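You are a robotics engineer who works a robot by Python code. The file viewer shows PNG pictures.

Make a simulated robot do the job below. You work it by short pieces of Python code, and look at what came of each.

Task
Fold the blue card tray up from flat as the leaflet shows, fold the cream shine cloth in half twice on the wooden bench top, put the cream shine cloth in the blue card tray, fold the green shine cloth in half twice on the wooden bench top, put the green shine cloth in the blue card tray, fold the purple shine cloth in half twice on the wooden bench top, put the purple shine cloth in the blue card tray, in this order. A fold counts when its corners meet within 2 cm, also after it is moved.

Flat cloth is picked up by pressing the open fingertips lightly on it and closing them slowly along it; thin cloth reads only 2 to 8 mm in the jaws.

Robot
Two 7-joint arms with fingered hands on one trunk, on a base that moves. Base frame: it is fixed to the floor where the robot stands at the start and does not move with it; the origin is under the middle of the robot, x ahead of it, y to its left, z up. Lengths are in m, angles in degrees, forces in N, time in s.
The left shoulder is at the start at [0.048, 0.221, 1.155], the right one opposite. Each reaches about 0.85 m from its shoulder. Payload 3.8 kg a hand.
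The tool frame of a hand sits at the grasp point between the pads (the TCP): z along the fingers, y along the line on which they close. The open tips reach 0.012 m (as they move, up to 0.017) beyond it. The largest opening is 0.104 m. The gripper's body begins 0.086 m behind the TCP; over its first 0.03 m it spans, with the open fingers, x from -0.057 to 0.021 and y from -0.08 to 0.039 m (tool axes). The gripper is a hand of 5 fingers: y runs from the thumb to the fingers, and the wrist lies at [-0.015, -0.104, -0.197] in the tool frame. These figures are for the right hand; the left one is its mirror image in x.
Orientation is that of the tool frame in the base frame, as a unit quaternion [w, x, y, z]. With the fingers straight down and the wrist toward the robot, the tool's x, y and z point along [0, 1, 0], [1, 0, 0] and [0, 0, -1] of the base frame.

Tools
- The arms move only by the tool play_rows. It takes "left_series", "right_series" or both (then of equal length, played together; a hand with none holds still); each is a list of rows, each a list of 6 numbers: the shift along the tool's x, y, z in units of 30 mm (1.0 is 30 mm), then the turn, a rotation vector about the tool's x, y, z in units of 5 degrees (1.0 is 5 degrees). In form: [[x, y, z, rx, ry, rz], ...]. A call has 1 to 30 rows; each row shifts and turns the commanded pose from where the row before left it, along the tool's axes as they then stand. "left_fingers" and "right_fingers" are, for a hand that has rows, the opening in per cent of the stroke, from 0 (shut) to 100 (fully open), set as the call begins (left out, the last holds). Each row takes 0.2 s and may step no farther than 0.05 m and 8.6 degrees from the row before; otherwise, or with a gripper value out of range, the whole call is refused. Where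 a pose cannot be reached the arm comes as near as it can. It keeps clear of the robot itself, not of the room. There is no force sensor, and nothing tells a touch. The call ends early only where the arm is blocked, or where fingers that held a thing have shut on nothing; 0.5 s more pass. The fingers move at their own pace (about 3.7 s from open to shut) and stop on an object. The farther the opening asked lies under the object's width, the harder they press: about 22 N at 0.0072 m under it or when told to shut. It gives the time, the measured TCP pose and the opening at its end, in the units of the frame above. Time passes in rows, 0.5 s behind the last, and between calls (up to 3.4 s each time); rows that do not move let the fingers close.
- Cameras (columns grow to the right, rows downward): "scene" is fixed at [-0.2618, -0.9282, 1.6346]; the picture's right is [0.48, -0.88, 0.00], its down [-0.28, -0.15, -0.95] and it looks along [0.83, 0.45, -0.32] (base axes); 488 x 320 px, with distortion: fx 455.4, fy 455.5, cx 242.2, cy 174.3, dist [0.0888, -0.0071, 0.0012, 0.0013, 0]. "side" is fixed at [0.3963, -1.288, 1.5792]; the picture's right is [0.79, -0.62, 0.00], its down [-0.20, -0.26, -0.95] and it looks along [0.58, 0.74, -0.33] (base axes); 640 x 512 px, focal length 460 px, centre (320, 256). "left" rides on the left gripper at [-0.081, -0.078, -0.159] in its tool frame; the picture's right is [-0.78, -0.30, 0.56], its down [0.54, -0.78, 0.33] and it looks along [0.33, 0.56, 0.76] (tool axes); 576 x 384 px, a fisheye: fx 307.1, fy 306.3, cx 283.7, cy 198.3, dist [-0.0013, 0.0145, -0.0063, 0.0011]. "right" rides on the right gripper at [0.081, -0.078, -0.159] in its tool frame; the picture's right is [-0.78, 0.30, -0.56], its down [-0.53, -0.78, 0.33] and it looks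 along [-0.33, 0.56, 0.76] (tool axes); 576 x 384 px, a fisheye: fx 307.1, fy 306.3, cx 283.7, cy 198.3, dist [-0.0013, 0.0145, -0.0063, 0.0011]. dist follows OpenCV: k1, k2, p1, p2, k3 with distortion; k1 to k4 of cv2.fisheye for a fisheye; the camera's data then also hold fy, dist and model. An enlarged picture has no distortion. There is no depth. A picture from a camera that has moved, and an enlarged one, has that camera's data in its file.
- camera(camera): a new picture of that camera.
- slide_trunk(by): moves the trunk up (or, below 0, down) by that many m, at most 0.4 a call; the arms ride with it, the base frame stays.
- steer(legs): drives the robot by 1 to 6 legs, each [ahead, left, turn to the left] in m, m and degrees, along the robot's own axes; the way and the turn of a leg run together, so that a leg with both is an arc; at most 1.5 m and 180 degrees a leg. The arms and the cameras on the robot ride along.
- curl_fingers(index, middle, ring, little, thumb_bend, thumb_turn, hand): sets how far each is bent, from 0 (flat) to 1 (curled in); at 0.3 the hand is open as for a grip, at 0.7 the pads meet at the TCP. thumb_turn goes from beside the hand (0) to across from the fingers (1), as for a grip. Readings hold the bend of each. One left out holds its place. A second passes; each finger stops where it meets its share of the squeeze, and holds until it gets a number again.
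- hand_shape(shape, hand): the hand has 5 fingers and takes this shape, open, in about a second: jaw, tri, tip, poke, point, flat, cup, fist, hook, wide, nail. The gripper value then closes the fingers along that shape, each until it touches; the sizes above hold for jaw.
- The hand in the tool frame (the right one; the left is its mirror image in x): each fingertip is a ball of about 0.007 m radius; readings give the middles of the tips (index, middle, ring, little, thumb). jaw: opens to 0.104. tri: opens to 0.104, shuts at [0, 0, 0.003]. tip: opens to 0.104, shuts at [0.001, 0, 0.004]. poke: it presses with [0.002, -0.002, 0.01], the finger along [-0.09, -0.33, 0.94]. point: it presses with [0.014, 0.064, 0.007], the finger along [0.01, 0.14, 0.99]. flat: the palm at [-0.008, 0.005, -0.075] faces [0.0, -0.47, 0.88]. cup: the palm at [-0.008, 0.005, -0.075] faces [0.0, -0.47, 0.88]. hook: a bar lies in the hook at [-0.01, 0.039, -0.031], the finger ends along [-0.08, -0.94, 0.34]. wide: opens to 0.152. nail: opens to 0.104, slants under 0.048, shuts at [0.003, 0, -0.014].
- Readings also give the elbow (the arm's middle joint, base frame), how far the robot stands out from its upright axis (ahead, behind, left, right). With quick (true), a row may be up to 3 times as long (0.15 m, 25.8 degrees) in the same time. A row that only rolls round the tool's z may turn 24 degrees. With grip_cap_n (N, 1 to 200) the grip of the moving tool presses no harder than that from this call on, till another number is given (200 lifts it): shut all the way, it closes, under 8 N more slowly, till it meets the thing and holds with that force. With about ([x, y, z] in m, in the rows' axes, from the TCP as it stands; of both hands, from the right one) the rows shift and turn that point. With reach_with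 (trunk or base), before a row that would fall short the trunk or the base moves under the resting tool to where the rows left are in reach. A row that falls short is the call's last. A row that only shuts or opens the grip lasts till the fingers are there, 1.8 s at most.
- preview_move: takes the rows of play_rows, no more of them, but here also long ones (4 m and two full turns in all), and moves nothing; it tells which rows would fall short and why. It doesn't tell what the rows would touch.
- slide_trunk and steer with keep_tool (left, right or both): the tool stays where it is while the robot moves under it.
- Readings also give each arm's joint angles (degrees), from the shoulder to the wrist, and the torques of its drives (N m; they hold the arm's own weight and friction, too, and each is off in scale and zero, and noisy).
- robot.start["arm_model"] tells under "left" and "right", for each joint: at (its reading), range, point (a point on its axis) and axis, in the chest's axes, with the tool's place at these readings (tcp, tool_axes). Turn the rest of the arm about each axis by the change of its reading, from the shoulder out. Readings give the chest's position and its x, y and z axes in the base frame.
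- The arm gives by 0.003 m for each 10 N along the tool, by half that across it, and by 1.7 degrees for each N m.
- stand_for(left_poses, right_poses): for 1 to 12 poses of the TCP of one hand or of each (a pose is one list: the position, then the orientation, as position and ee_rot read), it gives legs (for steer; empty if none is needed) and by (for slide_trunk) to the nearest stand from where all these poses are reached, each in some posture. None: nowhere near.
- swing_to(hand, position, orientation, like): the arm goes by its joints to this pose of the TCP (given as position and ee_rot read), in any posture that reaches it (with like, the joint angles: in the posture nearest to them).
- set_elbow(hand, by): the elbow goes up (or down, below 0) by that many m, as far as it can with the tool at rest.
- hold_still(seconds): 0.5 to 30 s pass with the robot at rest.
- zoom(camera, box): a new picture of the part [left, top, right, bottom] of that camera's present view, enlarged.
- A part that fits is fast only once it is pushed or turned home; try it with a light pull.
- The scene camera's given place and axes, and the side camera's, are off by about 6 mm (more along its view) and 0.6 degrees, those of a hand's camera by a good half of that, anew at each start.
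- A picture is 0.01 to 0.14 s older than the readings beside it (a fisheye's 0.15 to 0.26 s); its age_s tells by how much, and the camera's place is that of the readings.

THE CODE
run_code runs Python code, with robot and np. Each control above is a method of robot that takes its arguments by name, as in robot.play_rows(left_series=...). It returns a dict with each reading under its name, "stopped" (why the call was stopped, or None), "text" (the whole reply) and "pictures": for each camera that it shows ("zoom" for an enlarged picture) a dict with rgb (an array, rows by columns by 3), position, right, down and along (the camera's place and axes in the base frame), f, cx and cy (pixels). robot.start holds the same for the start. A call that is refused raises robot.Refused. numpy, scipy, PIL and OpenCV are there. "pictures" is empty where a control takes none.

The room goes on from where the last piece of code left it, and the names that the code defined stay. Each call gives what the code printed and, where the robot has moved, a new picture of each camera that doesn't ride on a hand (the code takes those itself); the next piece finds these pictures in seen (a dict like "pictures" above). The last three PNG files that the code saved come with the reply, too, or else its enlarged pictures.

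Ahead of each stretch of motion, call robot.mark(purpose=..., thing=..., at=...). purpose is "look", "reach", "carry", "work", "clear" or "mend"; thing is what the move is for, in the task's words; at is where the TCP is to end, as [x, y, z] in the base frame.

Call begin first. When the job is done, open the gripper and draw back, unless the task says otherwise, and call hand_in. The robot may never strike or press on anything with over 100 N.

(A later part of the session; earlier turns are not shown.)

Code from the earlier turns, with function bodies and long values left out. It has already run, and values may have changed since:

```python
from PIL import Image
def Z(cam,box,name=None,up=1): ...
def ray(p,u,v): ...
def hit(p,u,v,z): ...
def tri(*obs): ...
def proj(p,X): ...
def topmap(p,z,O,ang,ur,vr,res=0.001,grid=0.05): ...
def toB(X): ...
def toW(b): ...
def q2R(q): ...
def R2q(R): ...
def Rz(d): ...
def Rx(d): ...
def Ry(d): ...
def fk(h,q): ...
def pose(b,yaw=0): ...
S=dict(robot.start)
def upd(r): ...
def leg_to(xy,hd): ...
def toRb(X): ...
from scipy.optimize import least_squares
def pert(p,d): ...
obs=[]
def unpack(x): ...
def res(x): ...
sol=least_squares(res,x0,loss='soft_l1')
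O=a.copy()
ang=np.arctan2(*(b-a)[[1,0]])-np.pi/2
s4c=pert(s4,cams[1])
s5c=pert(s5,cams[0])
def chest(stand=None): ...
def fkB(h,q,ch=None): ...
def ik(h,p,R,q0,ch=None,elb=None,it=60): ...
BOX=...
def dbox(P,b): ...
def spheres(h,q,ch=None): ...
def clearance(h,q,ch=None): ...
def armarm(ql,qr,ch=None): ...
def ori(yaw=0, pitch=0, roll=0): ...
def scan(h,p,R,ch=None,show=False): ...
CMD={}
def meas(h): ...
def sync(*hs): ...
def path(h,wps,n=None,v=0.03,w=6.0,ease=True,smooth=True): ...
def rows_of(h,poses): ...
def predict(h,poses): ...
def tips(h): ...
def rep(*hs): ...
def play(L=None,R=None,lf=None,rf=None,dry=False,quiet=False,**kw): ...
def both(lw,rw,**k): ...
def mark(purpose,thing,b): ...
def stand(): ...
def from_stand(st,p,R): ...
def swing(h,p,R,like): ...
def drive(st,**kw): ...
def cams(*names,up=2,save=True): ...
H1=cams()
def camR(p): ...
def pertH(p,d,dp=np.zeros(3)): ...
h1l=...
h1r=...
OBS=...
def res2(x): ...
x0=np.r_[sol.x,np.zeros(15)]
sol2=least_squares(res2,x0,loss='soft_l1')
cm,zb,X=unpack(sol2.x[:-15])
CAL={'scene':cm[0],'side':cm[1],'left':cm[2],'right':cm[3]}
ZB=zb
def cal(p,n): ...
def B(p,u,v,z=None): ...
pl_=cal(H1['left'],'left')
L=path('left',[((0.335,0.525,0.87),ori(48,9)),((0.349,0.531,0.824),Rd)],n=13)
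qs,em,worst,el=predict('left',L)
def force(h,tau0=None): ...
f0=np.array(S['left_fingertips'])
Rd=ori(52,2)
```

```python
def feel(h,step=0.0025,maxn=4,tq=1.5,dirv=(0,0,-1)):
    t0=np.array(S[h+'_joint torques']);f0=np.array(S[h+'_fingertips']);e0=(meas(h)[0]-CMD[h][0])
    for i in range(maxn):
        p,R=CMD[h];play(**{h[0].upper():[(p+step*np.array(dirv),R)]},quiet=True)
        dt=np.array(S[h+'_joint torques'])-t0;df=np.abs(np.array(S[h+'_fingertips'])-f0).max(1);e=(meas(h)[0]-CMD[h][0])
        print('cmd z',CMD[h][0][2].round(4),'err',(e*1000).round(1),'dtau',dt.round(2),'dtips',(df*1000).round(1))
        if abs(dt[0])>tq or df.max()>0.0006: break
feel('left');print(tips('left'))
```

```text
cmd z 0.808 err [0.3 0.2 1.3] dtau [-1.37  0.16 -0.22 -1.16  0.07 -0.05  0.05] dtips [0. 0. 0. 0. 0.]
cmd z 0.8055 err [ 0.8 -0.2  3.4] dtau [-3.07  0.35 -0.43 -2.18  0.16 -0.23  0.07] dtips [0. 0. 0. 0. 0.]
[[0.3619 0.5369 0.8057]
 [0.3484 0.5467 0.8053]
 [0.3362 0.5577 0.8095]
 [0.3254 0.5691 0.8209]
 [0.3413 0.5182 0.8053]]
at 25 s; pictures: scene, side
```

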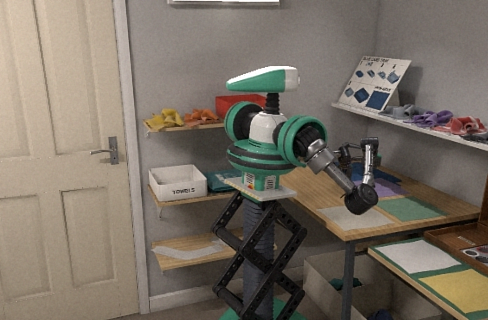

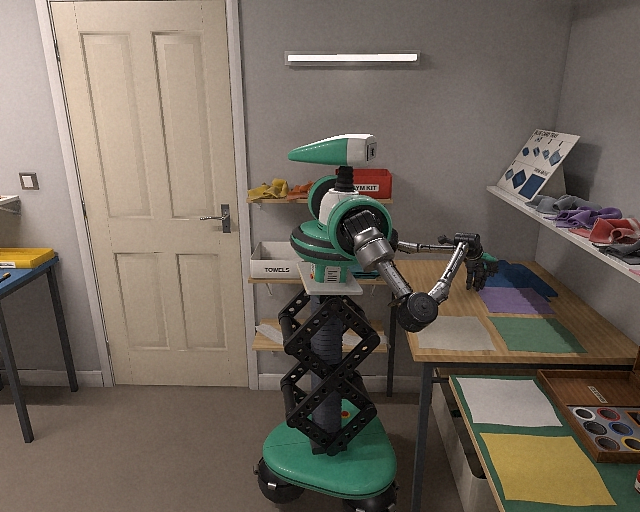

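```python
def view(name='a.png',box=(385,235,585,375),up=1.5):
    return cal(Z('side',list(box),name,up),'side')
p0=CMD['left'][0].copy();pe=np.array([0.035,0.835,p0[2]])
mark('carry','purple shine cloth',pe)
play(L=path('left',[(p0+(pe-p0)*0.27,Rd)],v=0.014))
print(S['left_joint torques'])
H=cams('left','right',up=1.2)
```

```text
left p [0.2657 0.6118 0.8093] err mm [ 2.2 -0.6  3.8] rot [-0.3 -0.3  0.1] gap 0.0106 q [34.8, 21.3, -29.5, 80.1, -2.7, -79.7, 63.8] elb [-0.14   0.582  0.982] (0.062, 'palm2', 'bench')
[9.71, 2.16, 1.07, 3.4, -0.43, -0.61, -0.42]
at 27 s; pictures: scene, side, h.png
```

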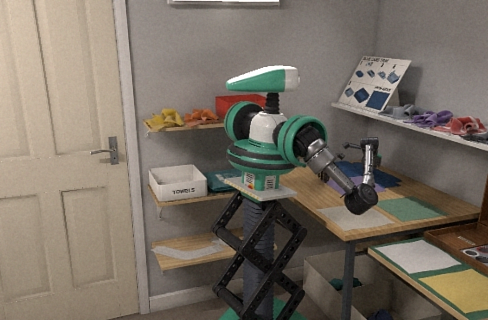

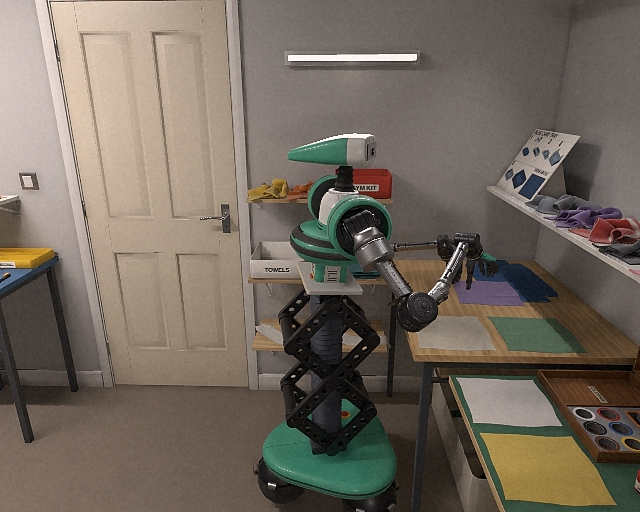

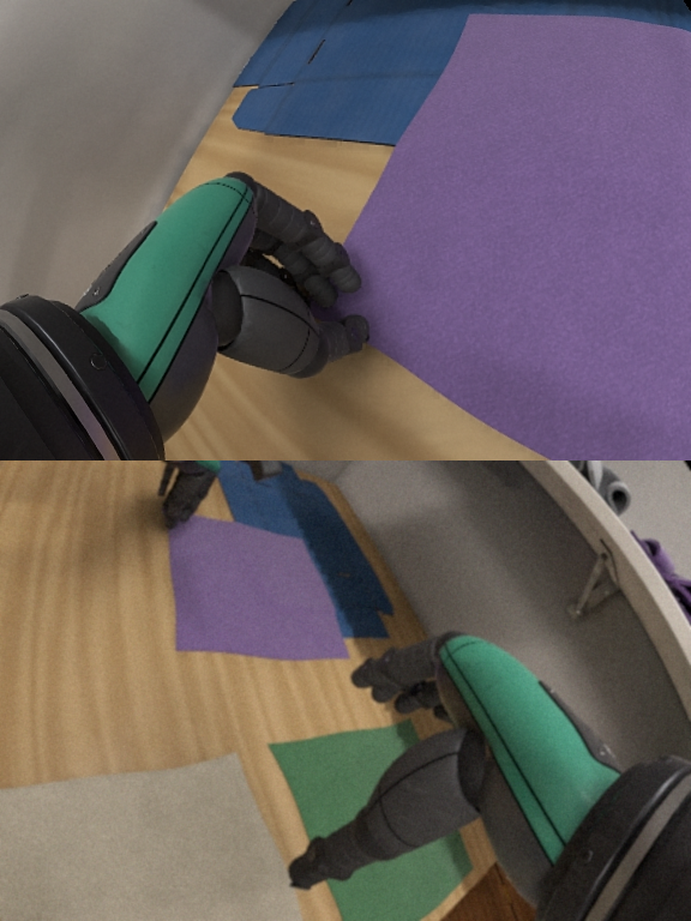

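```python
L=path('left',[(pe,Rd)],v=0.02)
qs,em,worst,el=predict('left',L)
for q in qs[::3]+qs[-1:]: print(q.round(0),fkB('left',q)[2][3].round(3),clearance('left',q))
play(L=path('left',[(p0+(pe-p0)*0.66,Rd)],v=0.02))
L=path('left',[(pe,Rd)],v=0.02)
qs,em,worst,el=predict('left',L)
for q in qs[::3]+qs[-1:]: print(q.round(0),fkB('left',q)[2][3].round(3),clearance('left',q))
```

```text
[ 33.  23. -29.  81.  -2. -80.  64.] [-0.149  0.586  0.98 ] (0.058, 'palm2', 'bench')
[ 26.  30. -25.  90.   1. -79.  62.] [-0.189  0.614  0.978] (0.057, 'elb', 'shirts')
[ 19.  37. -20.  96.   6. -76.  61.] [-0.232  0.64   0.985] (0.053, 'elb', 'shirts')
[ 10.  44. -13. 100.  11. -73.  60.] [-0.274  0.662  0.999] (0.049, 'elb', 'upper')
[ -0.  51.  -5. 103.  17. -67.  60.] [-0.314  0.68   1.022] (0.025, 'elb', 'upper')
[-13.  56.   5. 103.  23. -60.  58.] [-0.35   0.691  1.047] (-0.001, 'elb', 'upper')
[-18.  57.  10. 103.  25. -57.  56.] [-0.363  0.693  1.056] (-0.011, 'elb', 'upper')
left p [0.1432 0.7308 0.8089] err mm [ 1.8 -0.5  3.4] rot [-0.  -0.1 -0.3] gap 0.0125 q [11.7, 43.7, -13.9, 100.3, 11.1, -73.6, 60.3] elb [-0.266  0.661  0.996] (0.052, 'elb', 'upper')
[ 10.  45. -13. 101.  12. -73.  60.] [-0.274  0.663  0.999] (0.05, 'elb', 'upper')
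[ -0.  51.  -5. 103.  17. -67.  60.] [-0.313  0.68   1.02 ] (0.027, 'elb', 'upper')
[-13.  56.   5. 103.  23. -61.  58.] [-0.35   0.691  1.046] (-0.001, 'elb', 'upper')
[-18.  57.  10. 103.  25. -58.  56.] [-0.363  0.693  1.056] (-0.011, 'elb', 'upper')
at 30 s; pictures: scene, side
```

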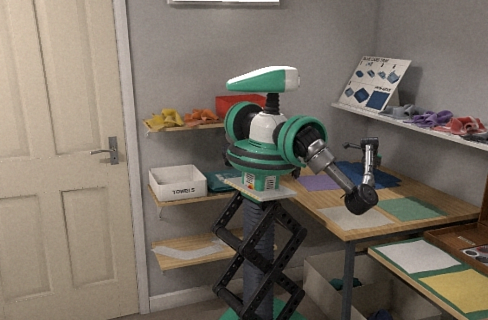

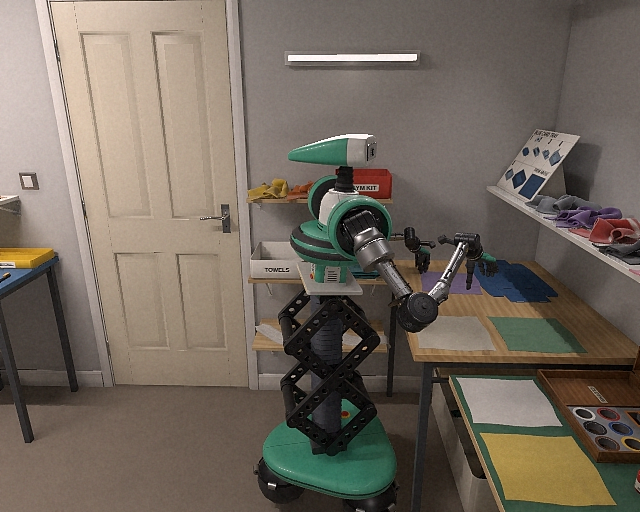

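```python
r=upd(robot.set_elbow(hand='left',by=-0.04));rep('left')
L=path('left',[(pe,Rd)],v=0.02)
qs,em,worst,el=predict('left',L)
for q in qs[::3]+qs[-1:]: print(q.round(0),fkB('left',q)[2][3].round(3),clearance('left',q))
if worst[0]>0.008:
    play(L=L)
    H=cams('left','right',up=1.2)
```

```text
left p [0.1428 0.7312 0.8081] err mm [ 1.4 -0.1  2.6] rot [-0.3  0.1 -0.3] gap 0.0112 q [9.2, 29.2, -1.6, 100.0, 2.4, -75.1, 46.6] elb [-0.261  0.606  0.956] (0.044, 'elb', 'shirts')
[  8.  30.  -1. 101.   3. -74.  47.] [-0.268  0.608  0.957] (0.043, 'elb', 'shirts')
[  0.  34.   7. 103.   9. -71.  44.] [-0.304  0.621  0.966] (0.043, 'elb', 'shirts')
[ -8.  37.  15. 103.  15. -66.  40.] [-0.337  0.631  0.979] (0.017, 'wr', 'brk')
[-11.  38.  19. 103.  18. -64.  37.] [-0.35   0.633  0.985] (0.014, 'wr', 'brk')
left p [0.0368 0.8342 0.8079] err mm [ 1.8 -0.8  2.4] rot [ 0.1 -0.1 -0. ] gap 0.0116 q [-10.1, 37.2, 19.1, 103.1, 17.7, -64.8, 36.6] elb [-0.348  0.631  0.982] (0.012, 'wr', 'brk')
at 33 s; pictures: scene, side, h.png
```

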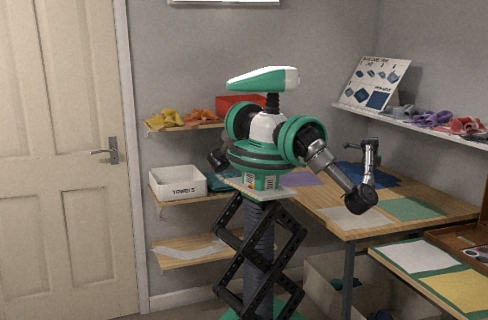

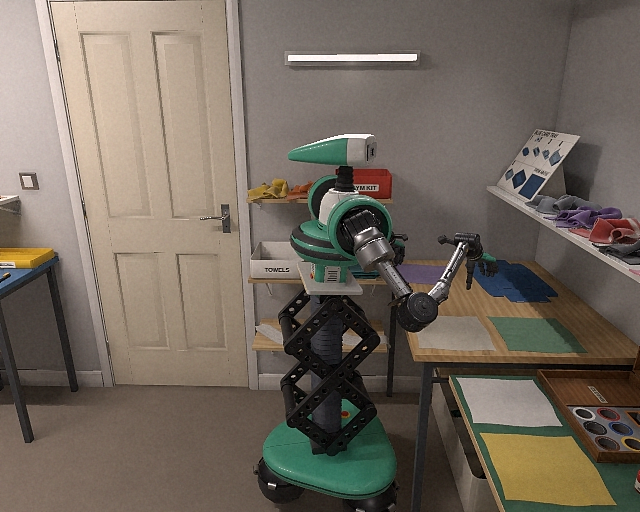

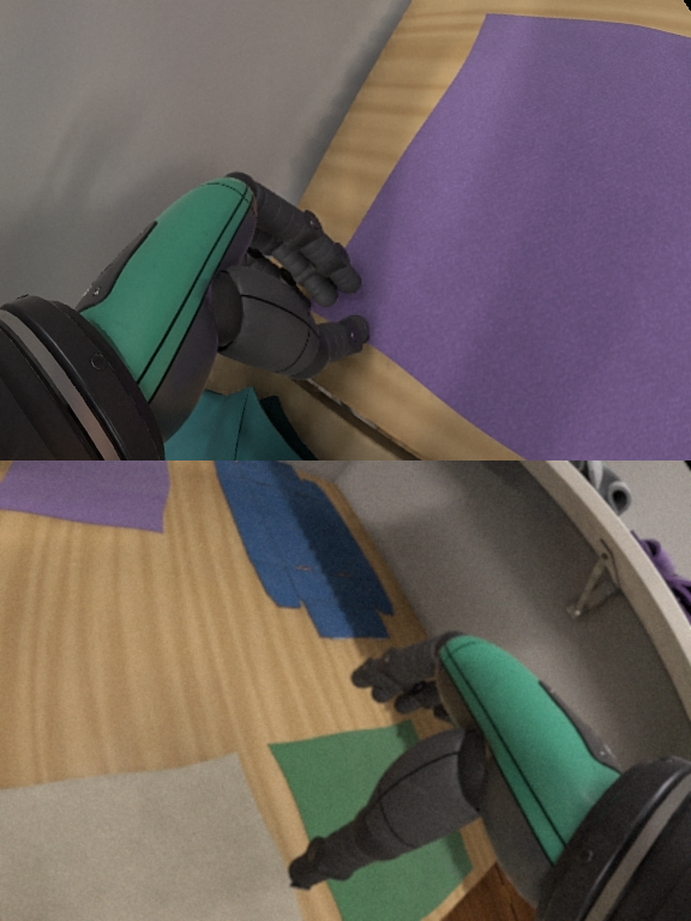

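```python
p=CMD['left'][0]
L=path('left',[(p+[0.004,-0.004,0.022],Rd),((0.14,0.72,0.86),ori(35,5)),((0.31,0.60,0.87),ori(12,5))],v=0.03)
qs,em,worst,el=predict('left',L);print(em,worst,el,min(armarm(q,S['right_joint angles']) for q in qs))
mark('reach','blue card tray',(0.31,0.60,0.87))
play(L=L,lf=100)
def hmap(n,ur,vr,z=None,name='m.png',res=0.0006,grid=0.05,pic=None):
    p=cal(pic or robot.camera(camera=n)['pictures'][n],n)
    Image.fromarray(topmap(p,ZB+0.003 if z is None else z,O,ang,ur,vr,res,grid)).save(name);return p
pl_=hmap('left',(0.25,0.75),(0.28,0.95),name='a.png')
sv=cal(Z('side',[385,235,585,375]),'side')
Image.fromarray(topmap(sv,ZB+.003,O,ang,(-0.02,0.76),(0,0.96),0.001)).save('b.png')
```

```text
9.91989596885033e-06 (-0.007, 'wr', 'brk') [-0.1349  0.5977  0.9948] (0.24, 'cam', 'palm2')
left p [0.3111 0.6002 0.8696] err mm [ 1.1  0.2 -0.4] rot [-0.3  0.  -0.1] gap 0.1016 q [37.5, 23.1, -20.9, 81.4, 19.9, -65.3, 16.8] elb [-0.134  0.596  0.994] (0.076, 'elb', 'upper')
at 37 s; pictures: scene, side, a.png, b.png
```

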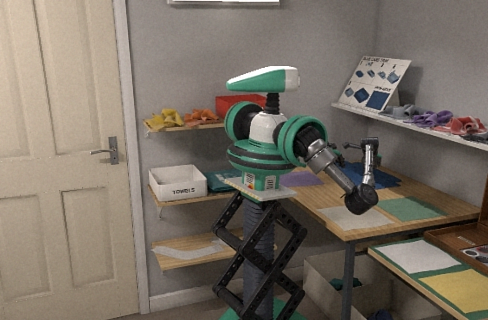

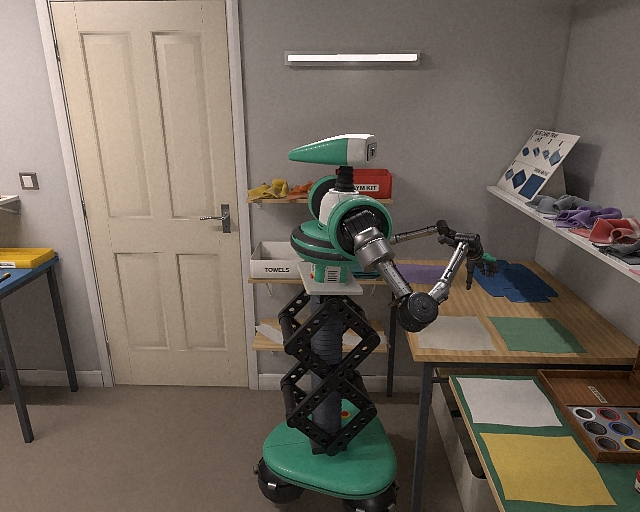

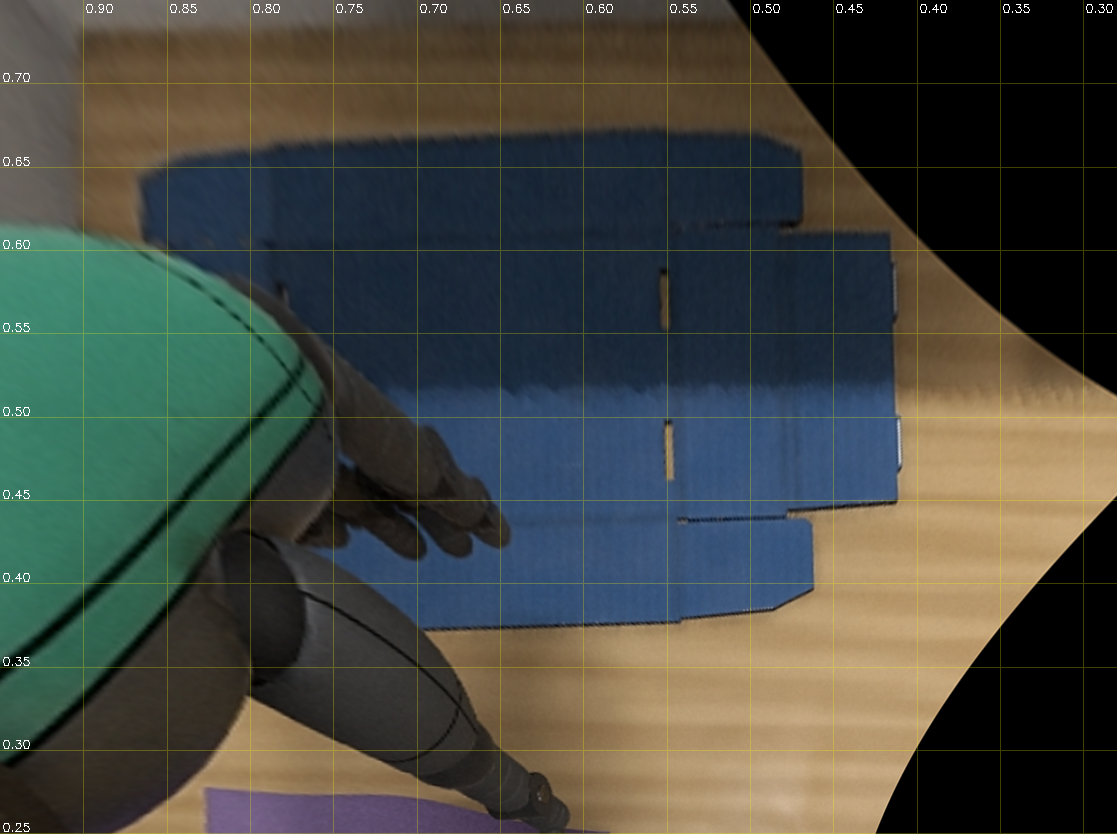

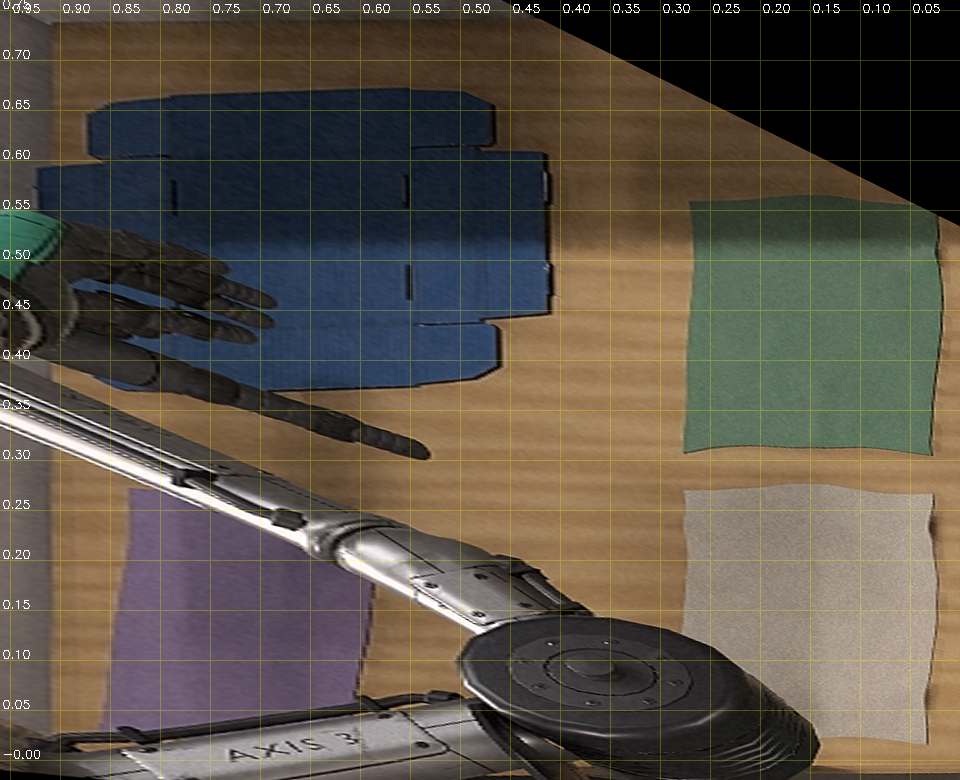

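```python
BOX['wallL']=((-2,0.908,0),(1,1.2,2.5))
print('bracket',toB(tri((s4c,877/2,275/2),(s5c,700/2.5,170/2.5))[0]))
L1=path('left',[((0.19,0.74,0.85),ori(2,2)),((0.153,0.768,0.825),ori(0,1)),((0.153,0.768,0.8045),ori(0,1))],v=0.022)
sv_=CMD['left'];CMD['left']=L1[-1];L2=path('left',[((0.141,0.818,0.8045),ori(8,1))],n=6);CMD['left']=sv_
qs,em,worst,el=predict('left',L1+L2)
for q in qs[::3]+qs[-1:]: print(q.round(0),fkB('left',q)[2][3].round(3),clearance('left',q))
```

```text
bracket [-0.0255  0.9428  1.0695]
[ 36.  24. -20.  83.  21. -65.  16.] [-0.14   0.601  0.992] (0.075, 'elb', 'upper')
[ 31.  32. -16.  87.  30. -64.   9.] [-0.176  0.629  0.993] (0.064, 'elb', 'upper')
[ 25.  39. -10.  88.  41. -62.  -0.] [-0.211  0.654  1.001] (0.05, 'elb', 'upper')
[ 19.  45.  -5.  87.  51. -60. -10.] [-0.243  0.673  1.012] (0.022, 'fore', 'brk')
[ 13.  46.  -2.  84.  57. -57. -18.] [-0.266  0.676  1.012] (0.02, 'fore', 'brk')
[ 13.  46.  -1.  82.  57. -55. -18.] [-0.266  0.675  1.011] (0.026, 'fore', 'brk')
[ 13.  47.   0.  79.  56. -54. -17.] [-0.266  0.678  1.015] (0.021, 'fore', 'brk')
[ 13.  47.   1.  78.  56. -54. -17.] [-0.266  0.678  1.015] (0.021, 'fore', 'brk')
at 37 s; pictures: none, as the robot has not moved
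```

```python
mark('reach','purple shine cloth',L1[-1][0])
play(L=L1)
e=meas('left')[0][2]-CMD['left'][0][2]
if 0.0015<e<0.007:
    mark('carry','purple shine cloth',L2[-1][0]);play(L=L2)
pl_=hmap('left',(-0.03,0.45),(0.45,0.95),name='a.png',res=0.0008)
```

```text
left p [0.1538 0.7681 0.8064] err mm [0.8 0.1 1.9] rot [ 0.1 -0.1  0.3] gap 0.1016 q [13.0, 45.6, -1.9, 83.1, 56.9, -55.6, -19.0] elb [-0.265  0.673  1.009] (0.027, 'fore', 'brk')
left p [0.1416 0.8175 0.8055] err mm [ 0.6 -0.5  1. ] rot [-0.2  0.3  0.1] gap 0.0944 q [13.8, 46.8, 0.5, 77.8, 56.0, -54.7, -16.4] elb [-0.264  0.678  1.015] (0.02, 'fore', 'brk')
at 42 s; pictures: scene, side, a.png
```

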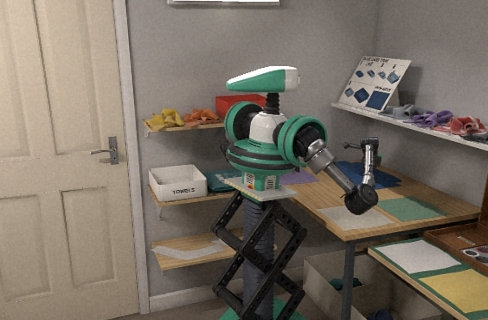

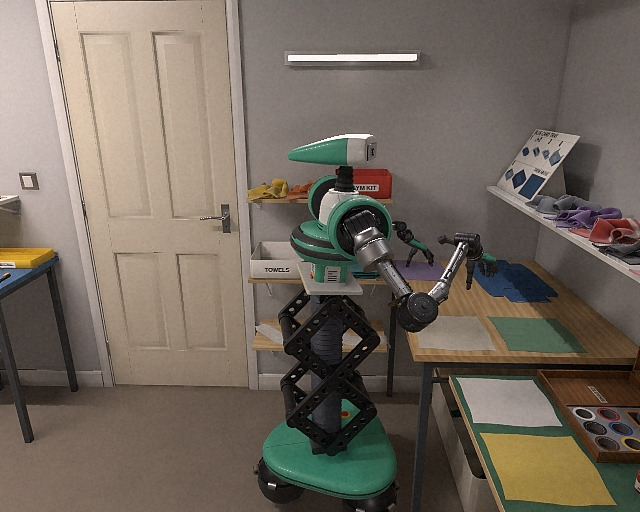

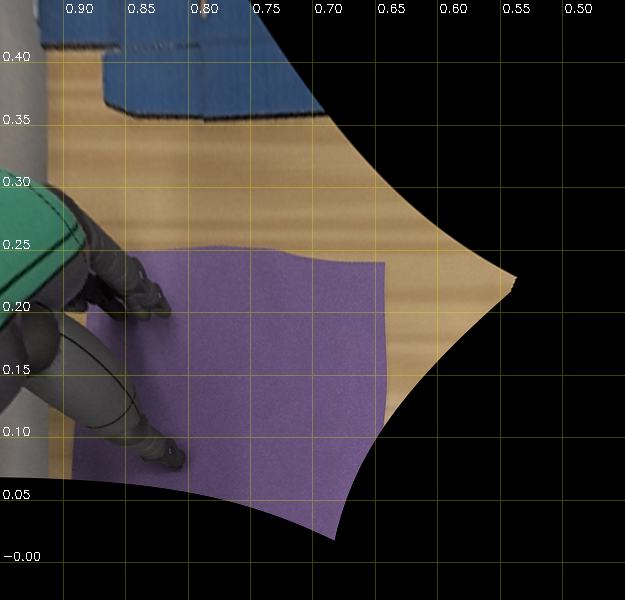

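```python
p,R=CMD['left']
L1=path('left',[(p+[0.006,-0.006,0.02],R),((0.30,0.63,0.85),ori(6,0)),((0.368,0.59,0.83),ori(6,0)),((0.37,0.588,0.8075),ori(6,0))],v=0.025)
qs,em,worst,el=predict('left',L1);print(em,worst,el,qs[-1].round(0))
if worst[0]>0.005 and em<0.002:
    mark('reach','blue card tray',L1[-1][0]);play(L=L1)
    e=meas('left')[0][2]-CMD['left'][0][2];print(tips('left'))
    if 0.0015<e<0.007:
        L2=path('left',[((0.29,0.53,0.8075),ori(0,0))],v=0.016)
        mark('carry','blue card tray',L2[-1][0]);play(L=L2)
pl_=hmap('left',(0.2,0.75),(0.25,0.95),name='a.png',res=0.0008)
```

```text
8.554067449449705e-05 (0.007, 'fore', 'brk') [-0.0612  0.5572  1.0386] [ 53.  13. -26.  45.  26. -52.   3.]
left p [0.3703 0.5882 0.8081] err mm [0.3 0.2 0.6] rot [ 0.1 -0.3  0.2] gap 0.1007 q [53.2, 12.6, -25.8, 45.3, 25.2, -51.6, 3.1] elb [-0.061  0.557  1.037] (0.061, 'palm2', 'bench')
[[0.4295 0.5888 0.8054]
 [0.4273 0.6055 0.8052]
 [0.4261 0.6224 0.8091]
 [0.4192 0.6356 0.8259]
 [0.3121 0.581  0.8053]]
at 46 s; pictures: scene, side, a.png
```

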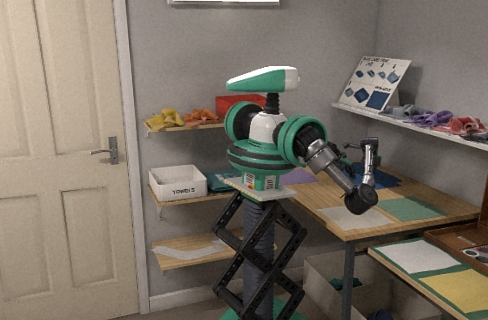

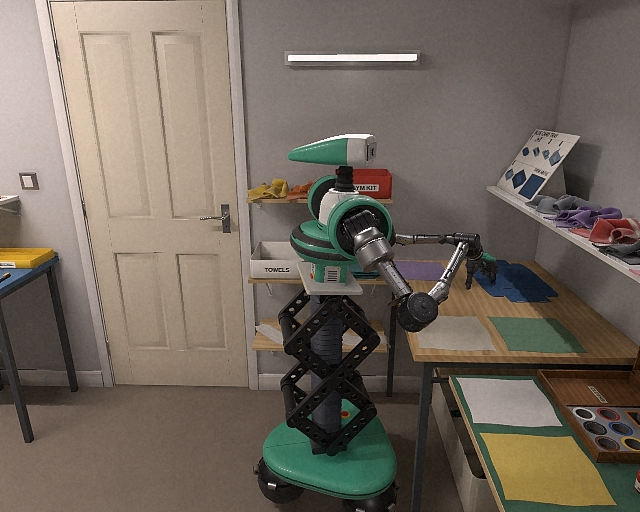

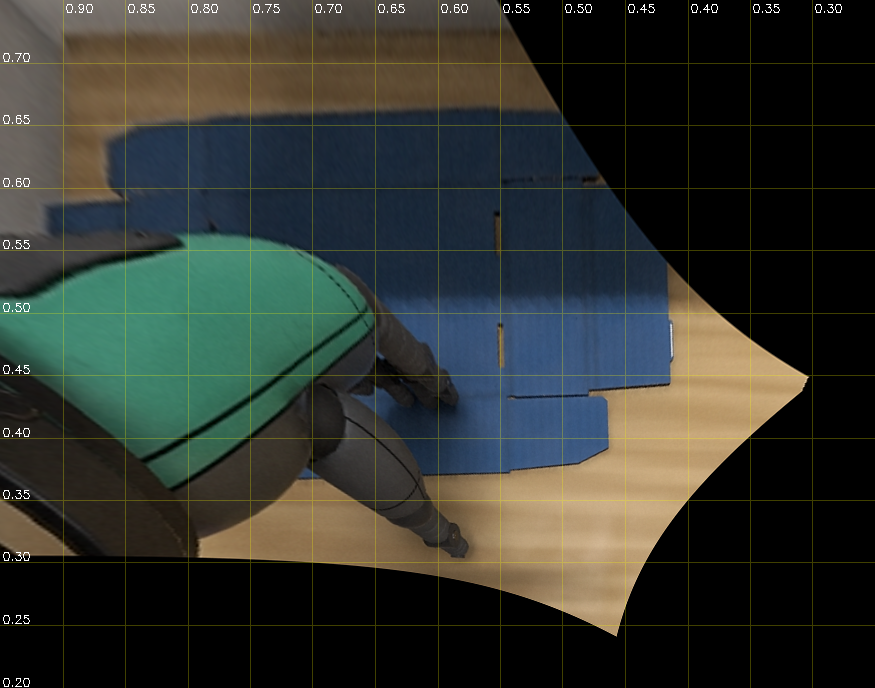

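```python
mark('carry','blue card tray',(0.29,0.53,0.805))
play(L=path('left',[((0.37,0.588,0.805),ori(6,-1))],n=1))
e=meas('left')[0][2]-CMD['left'][0][2]
if 0.0015<e<0.007:
    play(L=path('left',[((0.29,0.53,0.8048),ori(0,-1))],v=0.016))
print(tips('left'))
pl_=hmap('left',(0.2,0.75),(0.25,0.95),name='a.png',res=0.0008)
```

```text
left p [0.3712 0.5882 0.8089] err mm [1.2 0.2 3.9] rot [ 0.4 -1.1  0.2] gap 0.1013 q [53.9, 12.3, -25.9, 44.2, 25.1, -51.6, 2.9] elb [-0.059  0.555  1.04 ] (0.062, 'palm2', 'bench')
left p [0.2917 0.5312 0.8068] err mm [1.7 1.2 2. ] rot [ 0.1 -0.8 -0.1] gap 0.101 q [35.0, 20.8, -27.4, 78.9, 24.7, -62.1, 9.6] elb [-0.139  0.581  0.982] (0.06, 'palm2', 'bench')
[[0.3506 0.5253 0.8036]
 [0.35   0.5422 0.8014]
 [0.3508 0.5591 0.8072]
 [0.3466 0.5746 0.825 ]
 [0.233  0.5304 0.8045]]
at 49 s; pictures: scene, side, a.png
```

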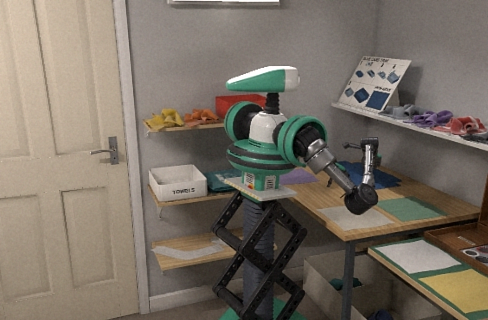

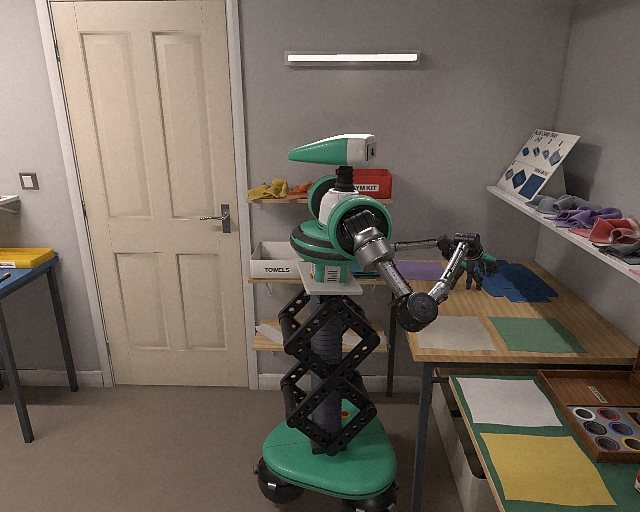

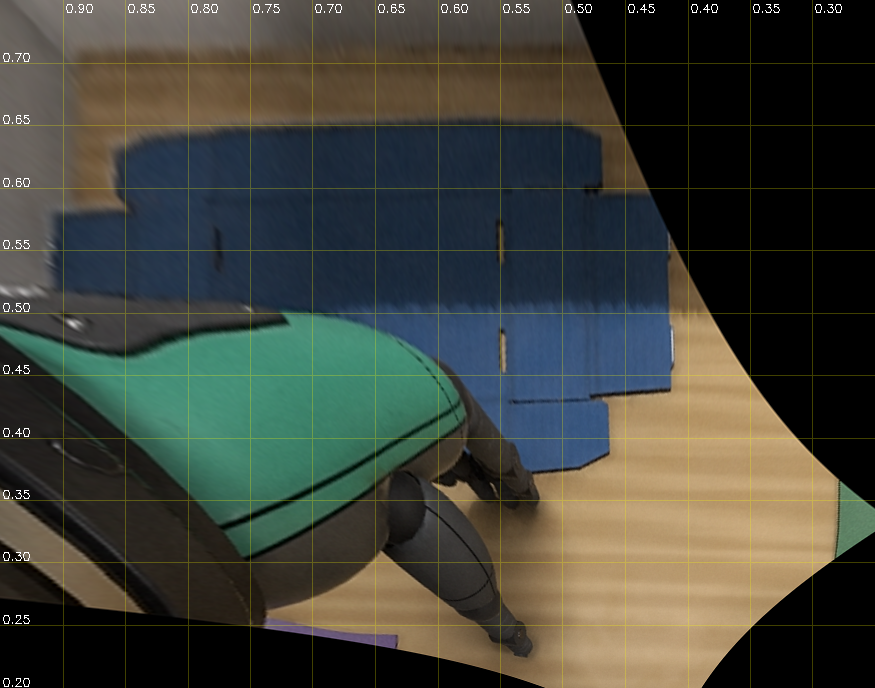

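```python
ZB=0.7945;BOX['bench']=((0,0,0.72),(0.745,0.925,ZB));BOX['wallL']=((-2,0.915,0),(1,1.2,2.5))
mark('mend','blue card tray',(0.35,0.60,0.84))
play(L=path('left',[((0.30,0.54,0.83),ori(0,2)),((0.35,0.60,0.84),ori(2,8))],v=0.022))
r=upd(robot.hand_shape(shape='nail',hand='left'));print(S['left_fingertips'],S['left_bend'],S['left_finger_gap'])
def zat(n,b,half=0.06,name='a.png',up=1.0,asp=1.0):
    p=cal(robot.camera(camera=n)['pictures'][n],n);X=toW(b);c=proj(p,X)[0];d=np.linalg.norm(X-p['position']);s=p['f']*half/d
    Hh,W=p['rgb'].shape[:2]
    box=[max(0,c[0]-s*asp),max(0,c[1]-s),min(W,c[0]+s*asp),min(Hh,c[1]+s)]
    return cal(Z(n,[int(round(x)) for x in box],name,up),n)
z=zat('right',meas('left')[0]+[0,0,0.02],0.09,up=1.5)
```

```text
left p [0.3505 0.6001 0.8391] err mm [ 0.5  0.1 -0.9] rot [-0.2  0.2  0. ] gap 0.1016 q [43.2, 20.9, -23.6, 65.4, 29.9, -51.7, 1.2] elb [-0.11   0.589  1.009] (0.066, 'elb', 'upper')
[[-0.0003, 0.0571, 0.0035], [0.0087, -0.0029, -0.0429], [0.0255, -0.0082, -0.051], [0.0369, -0.0088, -0.0565], [-0.0009, -0.0587, 0.0025]] [0.31, 0.9, 0.92, 0.93, 0.33, 0.97] 0.1026
at 51 s; pictures: scene, side, a.png
```

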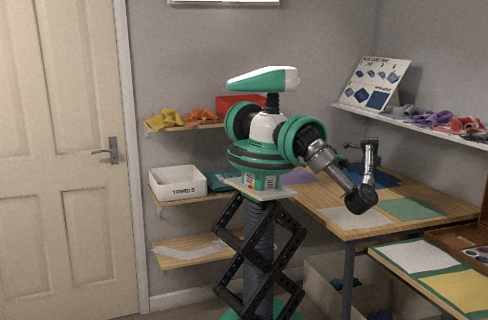

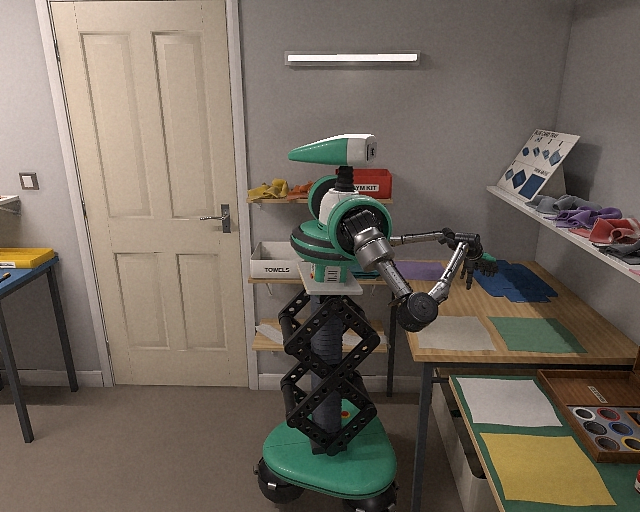

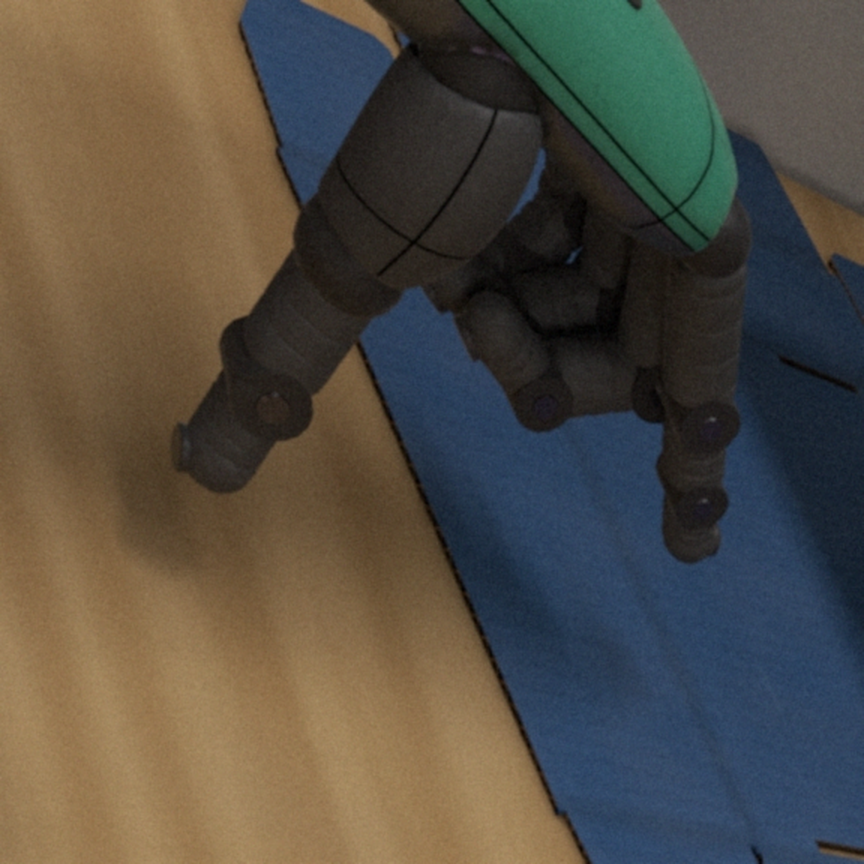

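```python
L=path('left',[((0.385,0.60,0.83),ori(2,8))],n=11)
qs,em,worst,el=predict('left',L);print(em,worst,qs[-1].round(0))
play(L=L,lf=38);print(S['left_fingertips'],S['left_bend'],S['left_finger_gap'])
z=zat('right',meas('left')[0]+[0,0,0.01],0.05,up=1.5)
z2=zat('left',meas('left')[0],0.05,'b.png',up=1.3)
```

```text
8.348466408202046e-05 (0.06, 'elb', 'upper') [ 51.  16. -25.  50.  31. -46.  -4.]
left p [0.3855 0.6005 0.8288] err mm [ 0.5  0.5 -1.2] rot [-0.1  0.3 -0.1] gap 0.0399 q [51.7, 15.5, -24.8, 48.7, 31.2, -45.9, -4.1] elb [-0.071  0.569  1.034] (0.059, 'elb', 'upper')
[[-0.0016, 0.0262, -0.0139], [0.0097, -0.0041, -0.0472], [0.0246, -0.0072, -0.0547], [0.0367, -0.0082, -0.0615], [-0.0011, -0.0278, -0.0153]] [0.65, 0.93, 0.95, 0.96, 0.43, 1.0] 0.0399
at 54 s; pictures: scene, side, a.png, b.png
```

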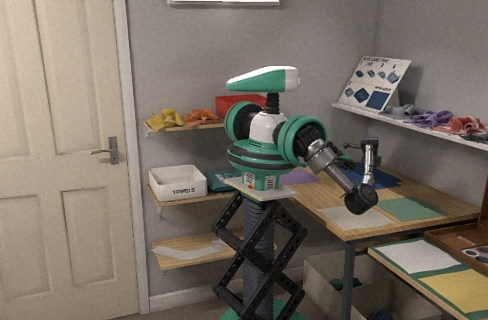

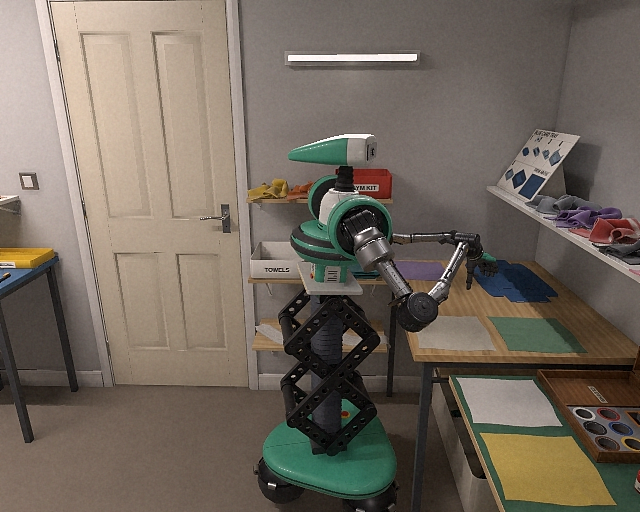

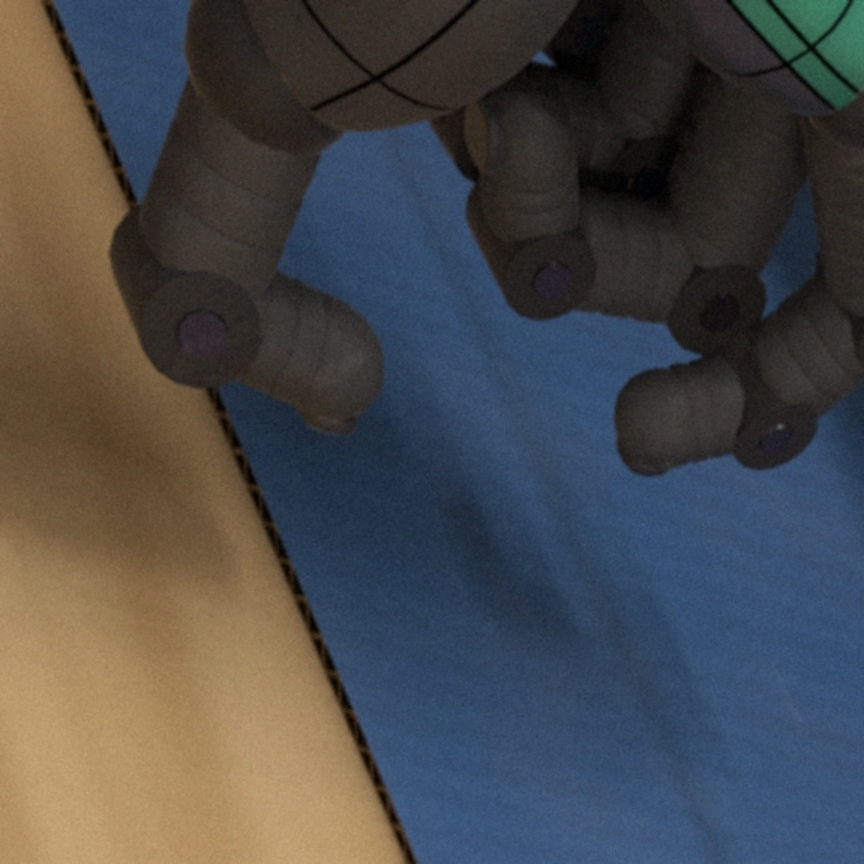

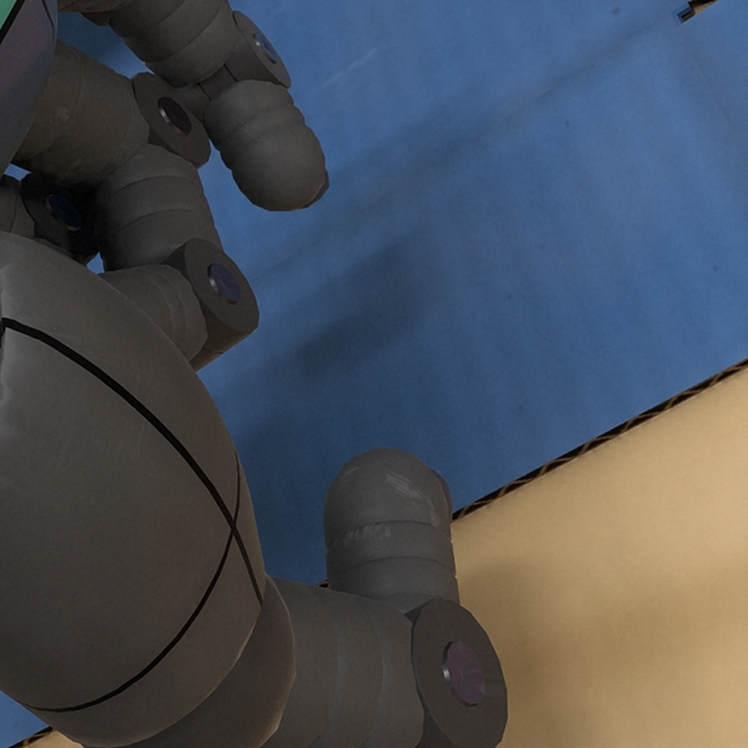

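```python
ST2=(-0.248,0.295,15)
ch=chest((*ST2,0.05));print(clearance('left',S['left_joint angles'],ch))
mark('reach','blue card tray',(0.385,0.69,0.83))
drive(ST2)
r=upd(robot.slide_trunk(by=-0.04,keep_tool='left'));sync();rep()
r=upd(robot.hand_shape(shape='flat',hand='right'));print(S['right_fingertips'],S['right_bend'])
print(toB(S['chest position']))
```

```text
(0.038, 'elb', 'upper')
leg [0.029 0.053 2.923] None stand [-0.246  0.295 15.277]
left p [0.3827 0.6916 0.8307] err mm [0. 0. 0.] rot [0. 0. 0.] gap 0.0399 q [51.8, 18.7, -24.0, 60.8, 29.6, -53.9, 0.4] elb [-0.074  0.652  0.986] (0.052, 'elb', 'brk')
right p [0.2534 0.2983 0.9403] err mm [0. 0. 0.] rot [0. 0. 0.] gap 0.1036 q [31.5, 44.4, -24.9, 124.9, 49.0, -71.4, 11.0] elb [ 0.016 -0.069  0.979] (0.105, 'elb', 'bench')
[[0.0104, 0.0918, -0.0191], [-0.0112, 0.1045, -0.0178], [-0.0328, 0.0954, -0.0217], [-0.0531, 0.0727, -0.0315], [0.0481, 0.0518, -0.0434]] [0.03, 0.01, 0.03, 0.04, 0.32, 0.11]
[-0.2422  0.2929  1.1705]
at 58 s; pictures: scene, side
```

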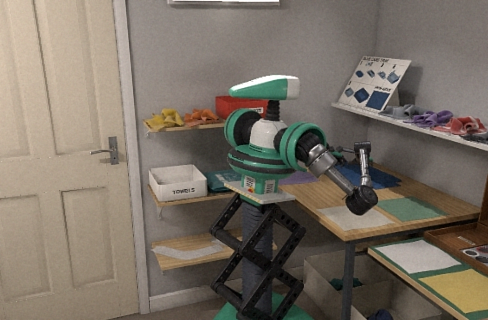

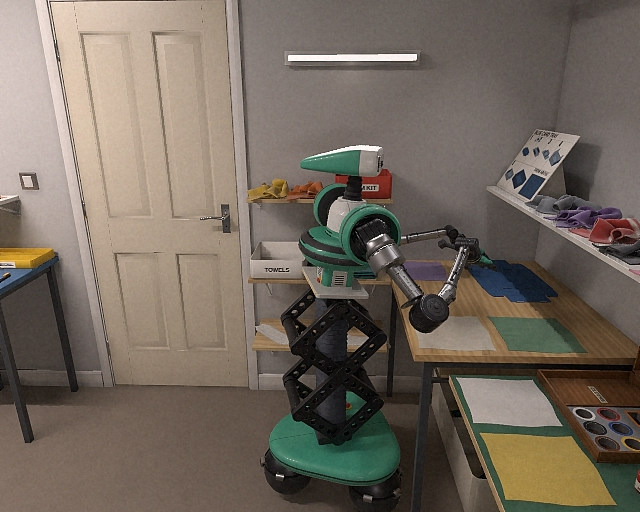

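```python
r=upd(robot.hand_shape(shape='jaw',hand='right'))
Rh=ori(42,1.5)
Rr_=path('right',[((0.39,0.46,0.85),Rh),((0.416,0.483,0.825),Rh),((0.416,0.483,0.812),Rh)],v=0.025)
qs,em,worst,el=predict('right',Rr_);print(em,worst,qs[-1].round(0),min(armarm(S['left_joint angles'],q) for q in qs))
if em<0.002:
    mark('reach','blue card tray',Rr_[-1][0]);play(R=Rr_)
    feel('right',0.003,4,2.0);print(tips('right'))
pl_=hmap('left',(0.3,0.62),(0.42,0.85),z=ZB+.003,name='a.png',res=0.0005)
```

```text
8.274086507348017e-05 (0.068, 'palm2', 'bench') [ 65.  -1. -44.  41.  34. -52.   2.] (0.062, 'cam', 'cam')
right p [0.4156 0.4835 0.8173] err mm [-0.4  0.5  5.3] rot [ 0.5 -0.6  0. ] gap 0.0983 q [64.3, -1.3, -43.1, 42.3, 33.2, -52.0, 2.0] elb [0.095 0.183 1.027] (0.073, 'palm2', 'bench')
cmd z 0.809 err [0.7 1.8 7.8] dtau [-1.66 -0.35  0.   -1.28  0.   -0.26 -0.04] dtips [0.  2.5 0.  0.  0. ]
[[0.4547 0.5263 0.8151]
 [0.4664 0.5148 0.8153]
 [0.479  0.5044 0.8206]
 [0.4865 0.4895 0.8387]
 [0.3732 0.4453 0.8127]]
at 62 s; pictures: scene, side, a.png
```

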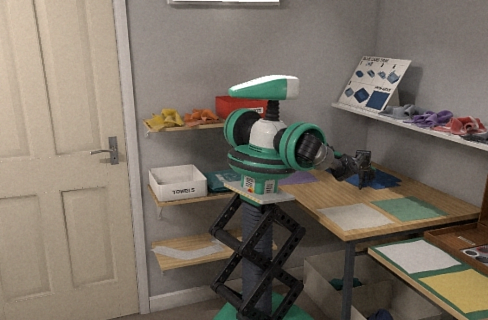

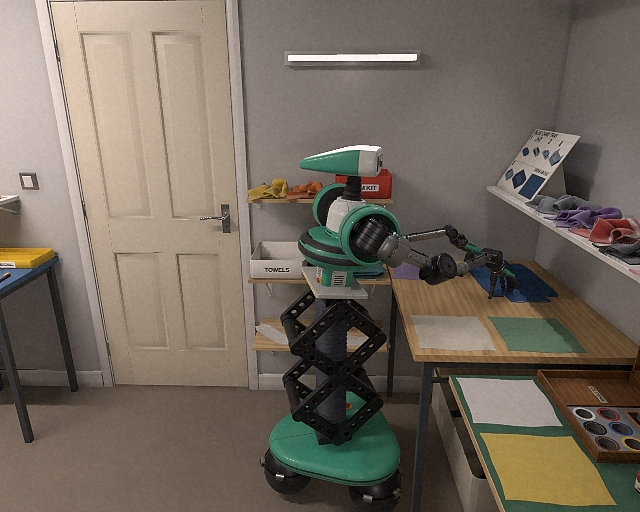

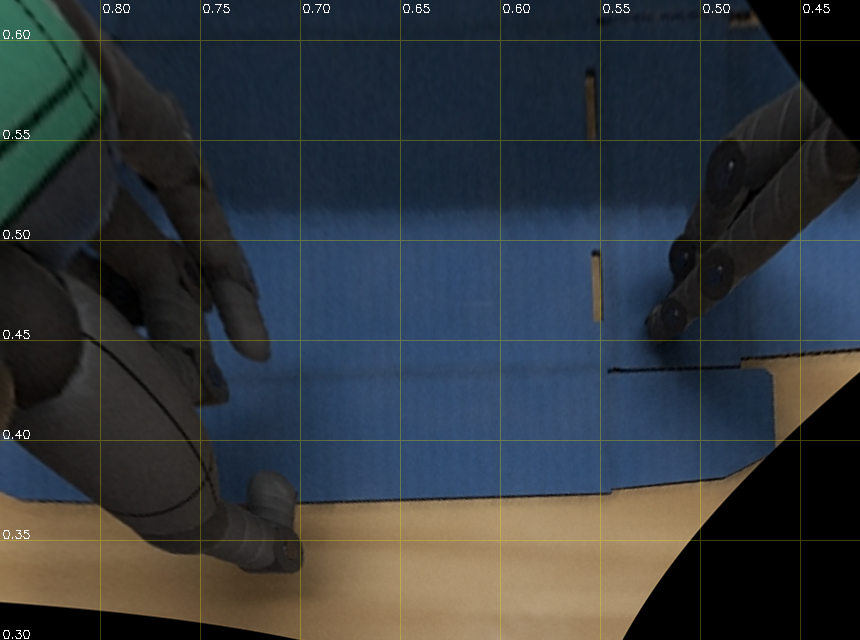

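```python
Rs=ori(2,8)
def tcp_for(h,idx,P,R): return np.array(P,float)-R@np.array(S[h+'_fingertips'][idx])
pt=tcp_for('left',4,(0.357,0.677,0.806),Rs)
pr,Rr=CMD['right']
mark('work','blue card tray',pt)
play(L=path('left',[(pt+[0,0,0.012],Rs),(pt,Rs)],v=0.012),R=path('right',[(pr+[0,0,0.0025],Rr)],n=2))
if meas('left')[0][2]-CMD['left'][0][2]<0.0015: feel('left',0.002,4,1.0)
print(tips('left'))
z=zat('right',tips('left')[4]+[0.01,0,0.005],0.04,up=1.3)
z2=zat('left',tips('left')[4]+[0.01,0,0],0.04,'b.png',up=1.2)
```

```text
left p [0.3862 0.6788 0.794 ] err mm [-0.4 -0.3 -0.7] rot [-0.1  0.  -0.1] gap 0.0399 q [51.6, 16.4, -24.8, 54.3, 32.4, -48.2, -5.2] elb [-0.07   0.642  0.983] (0.049, 'palm2', 'bench')
right p [0.417  0.4847 0.8165] err mm [1.  1.7 5. ] rot [ 0.7 -1.1  0.1] gap 0.099 q [64.0, -1.2, -43.1, 42.8, 32.9, -51.6, 2.2] elb [0.095 0.182 1.025] (0.073, 'palm2', 'bench')
cmd z 0.7927 err [-0.5 -0.2 -0.6] dtau [-1.17  0.88 -0.19  0.02 -0.11 -0.2   0.07] dtips [0. 0. 0. 0. 0.]
[[0.4101 0.6782 0.8096]
 [0.375  0.6884 0.8382]
 [0.3704 0.7031 0.8452]
 [0.3681 0.7151 0.8518]
 [0.3565 0.6769 0.8033]]
at 65 s; pictures: scene, side, a.png, b.png
```

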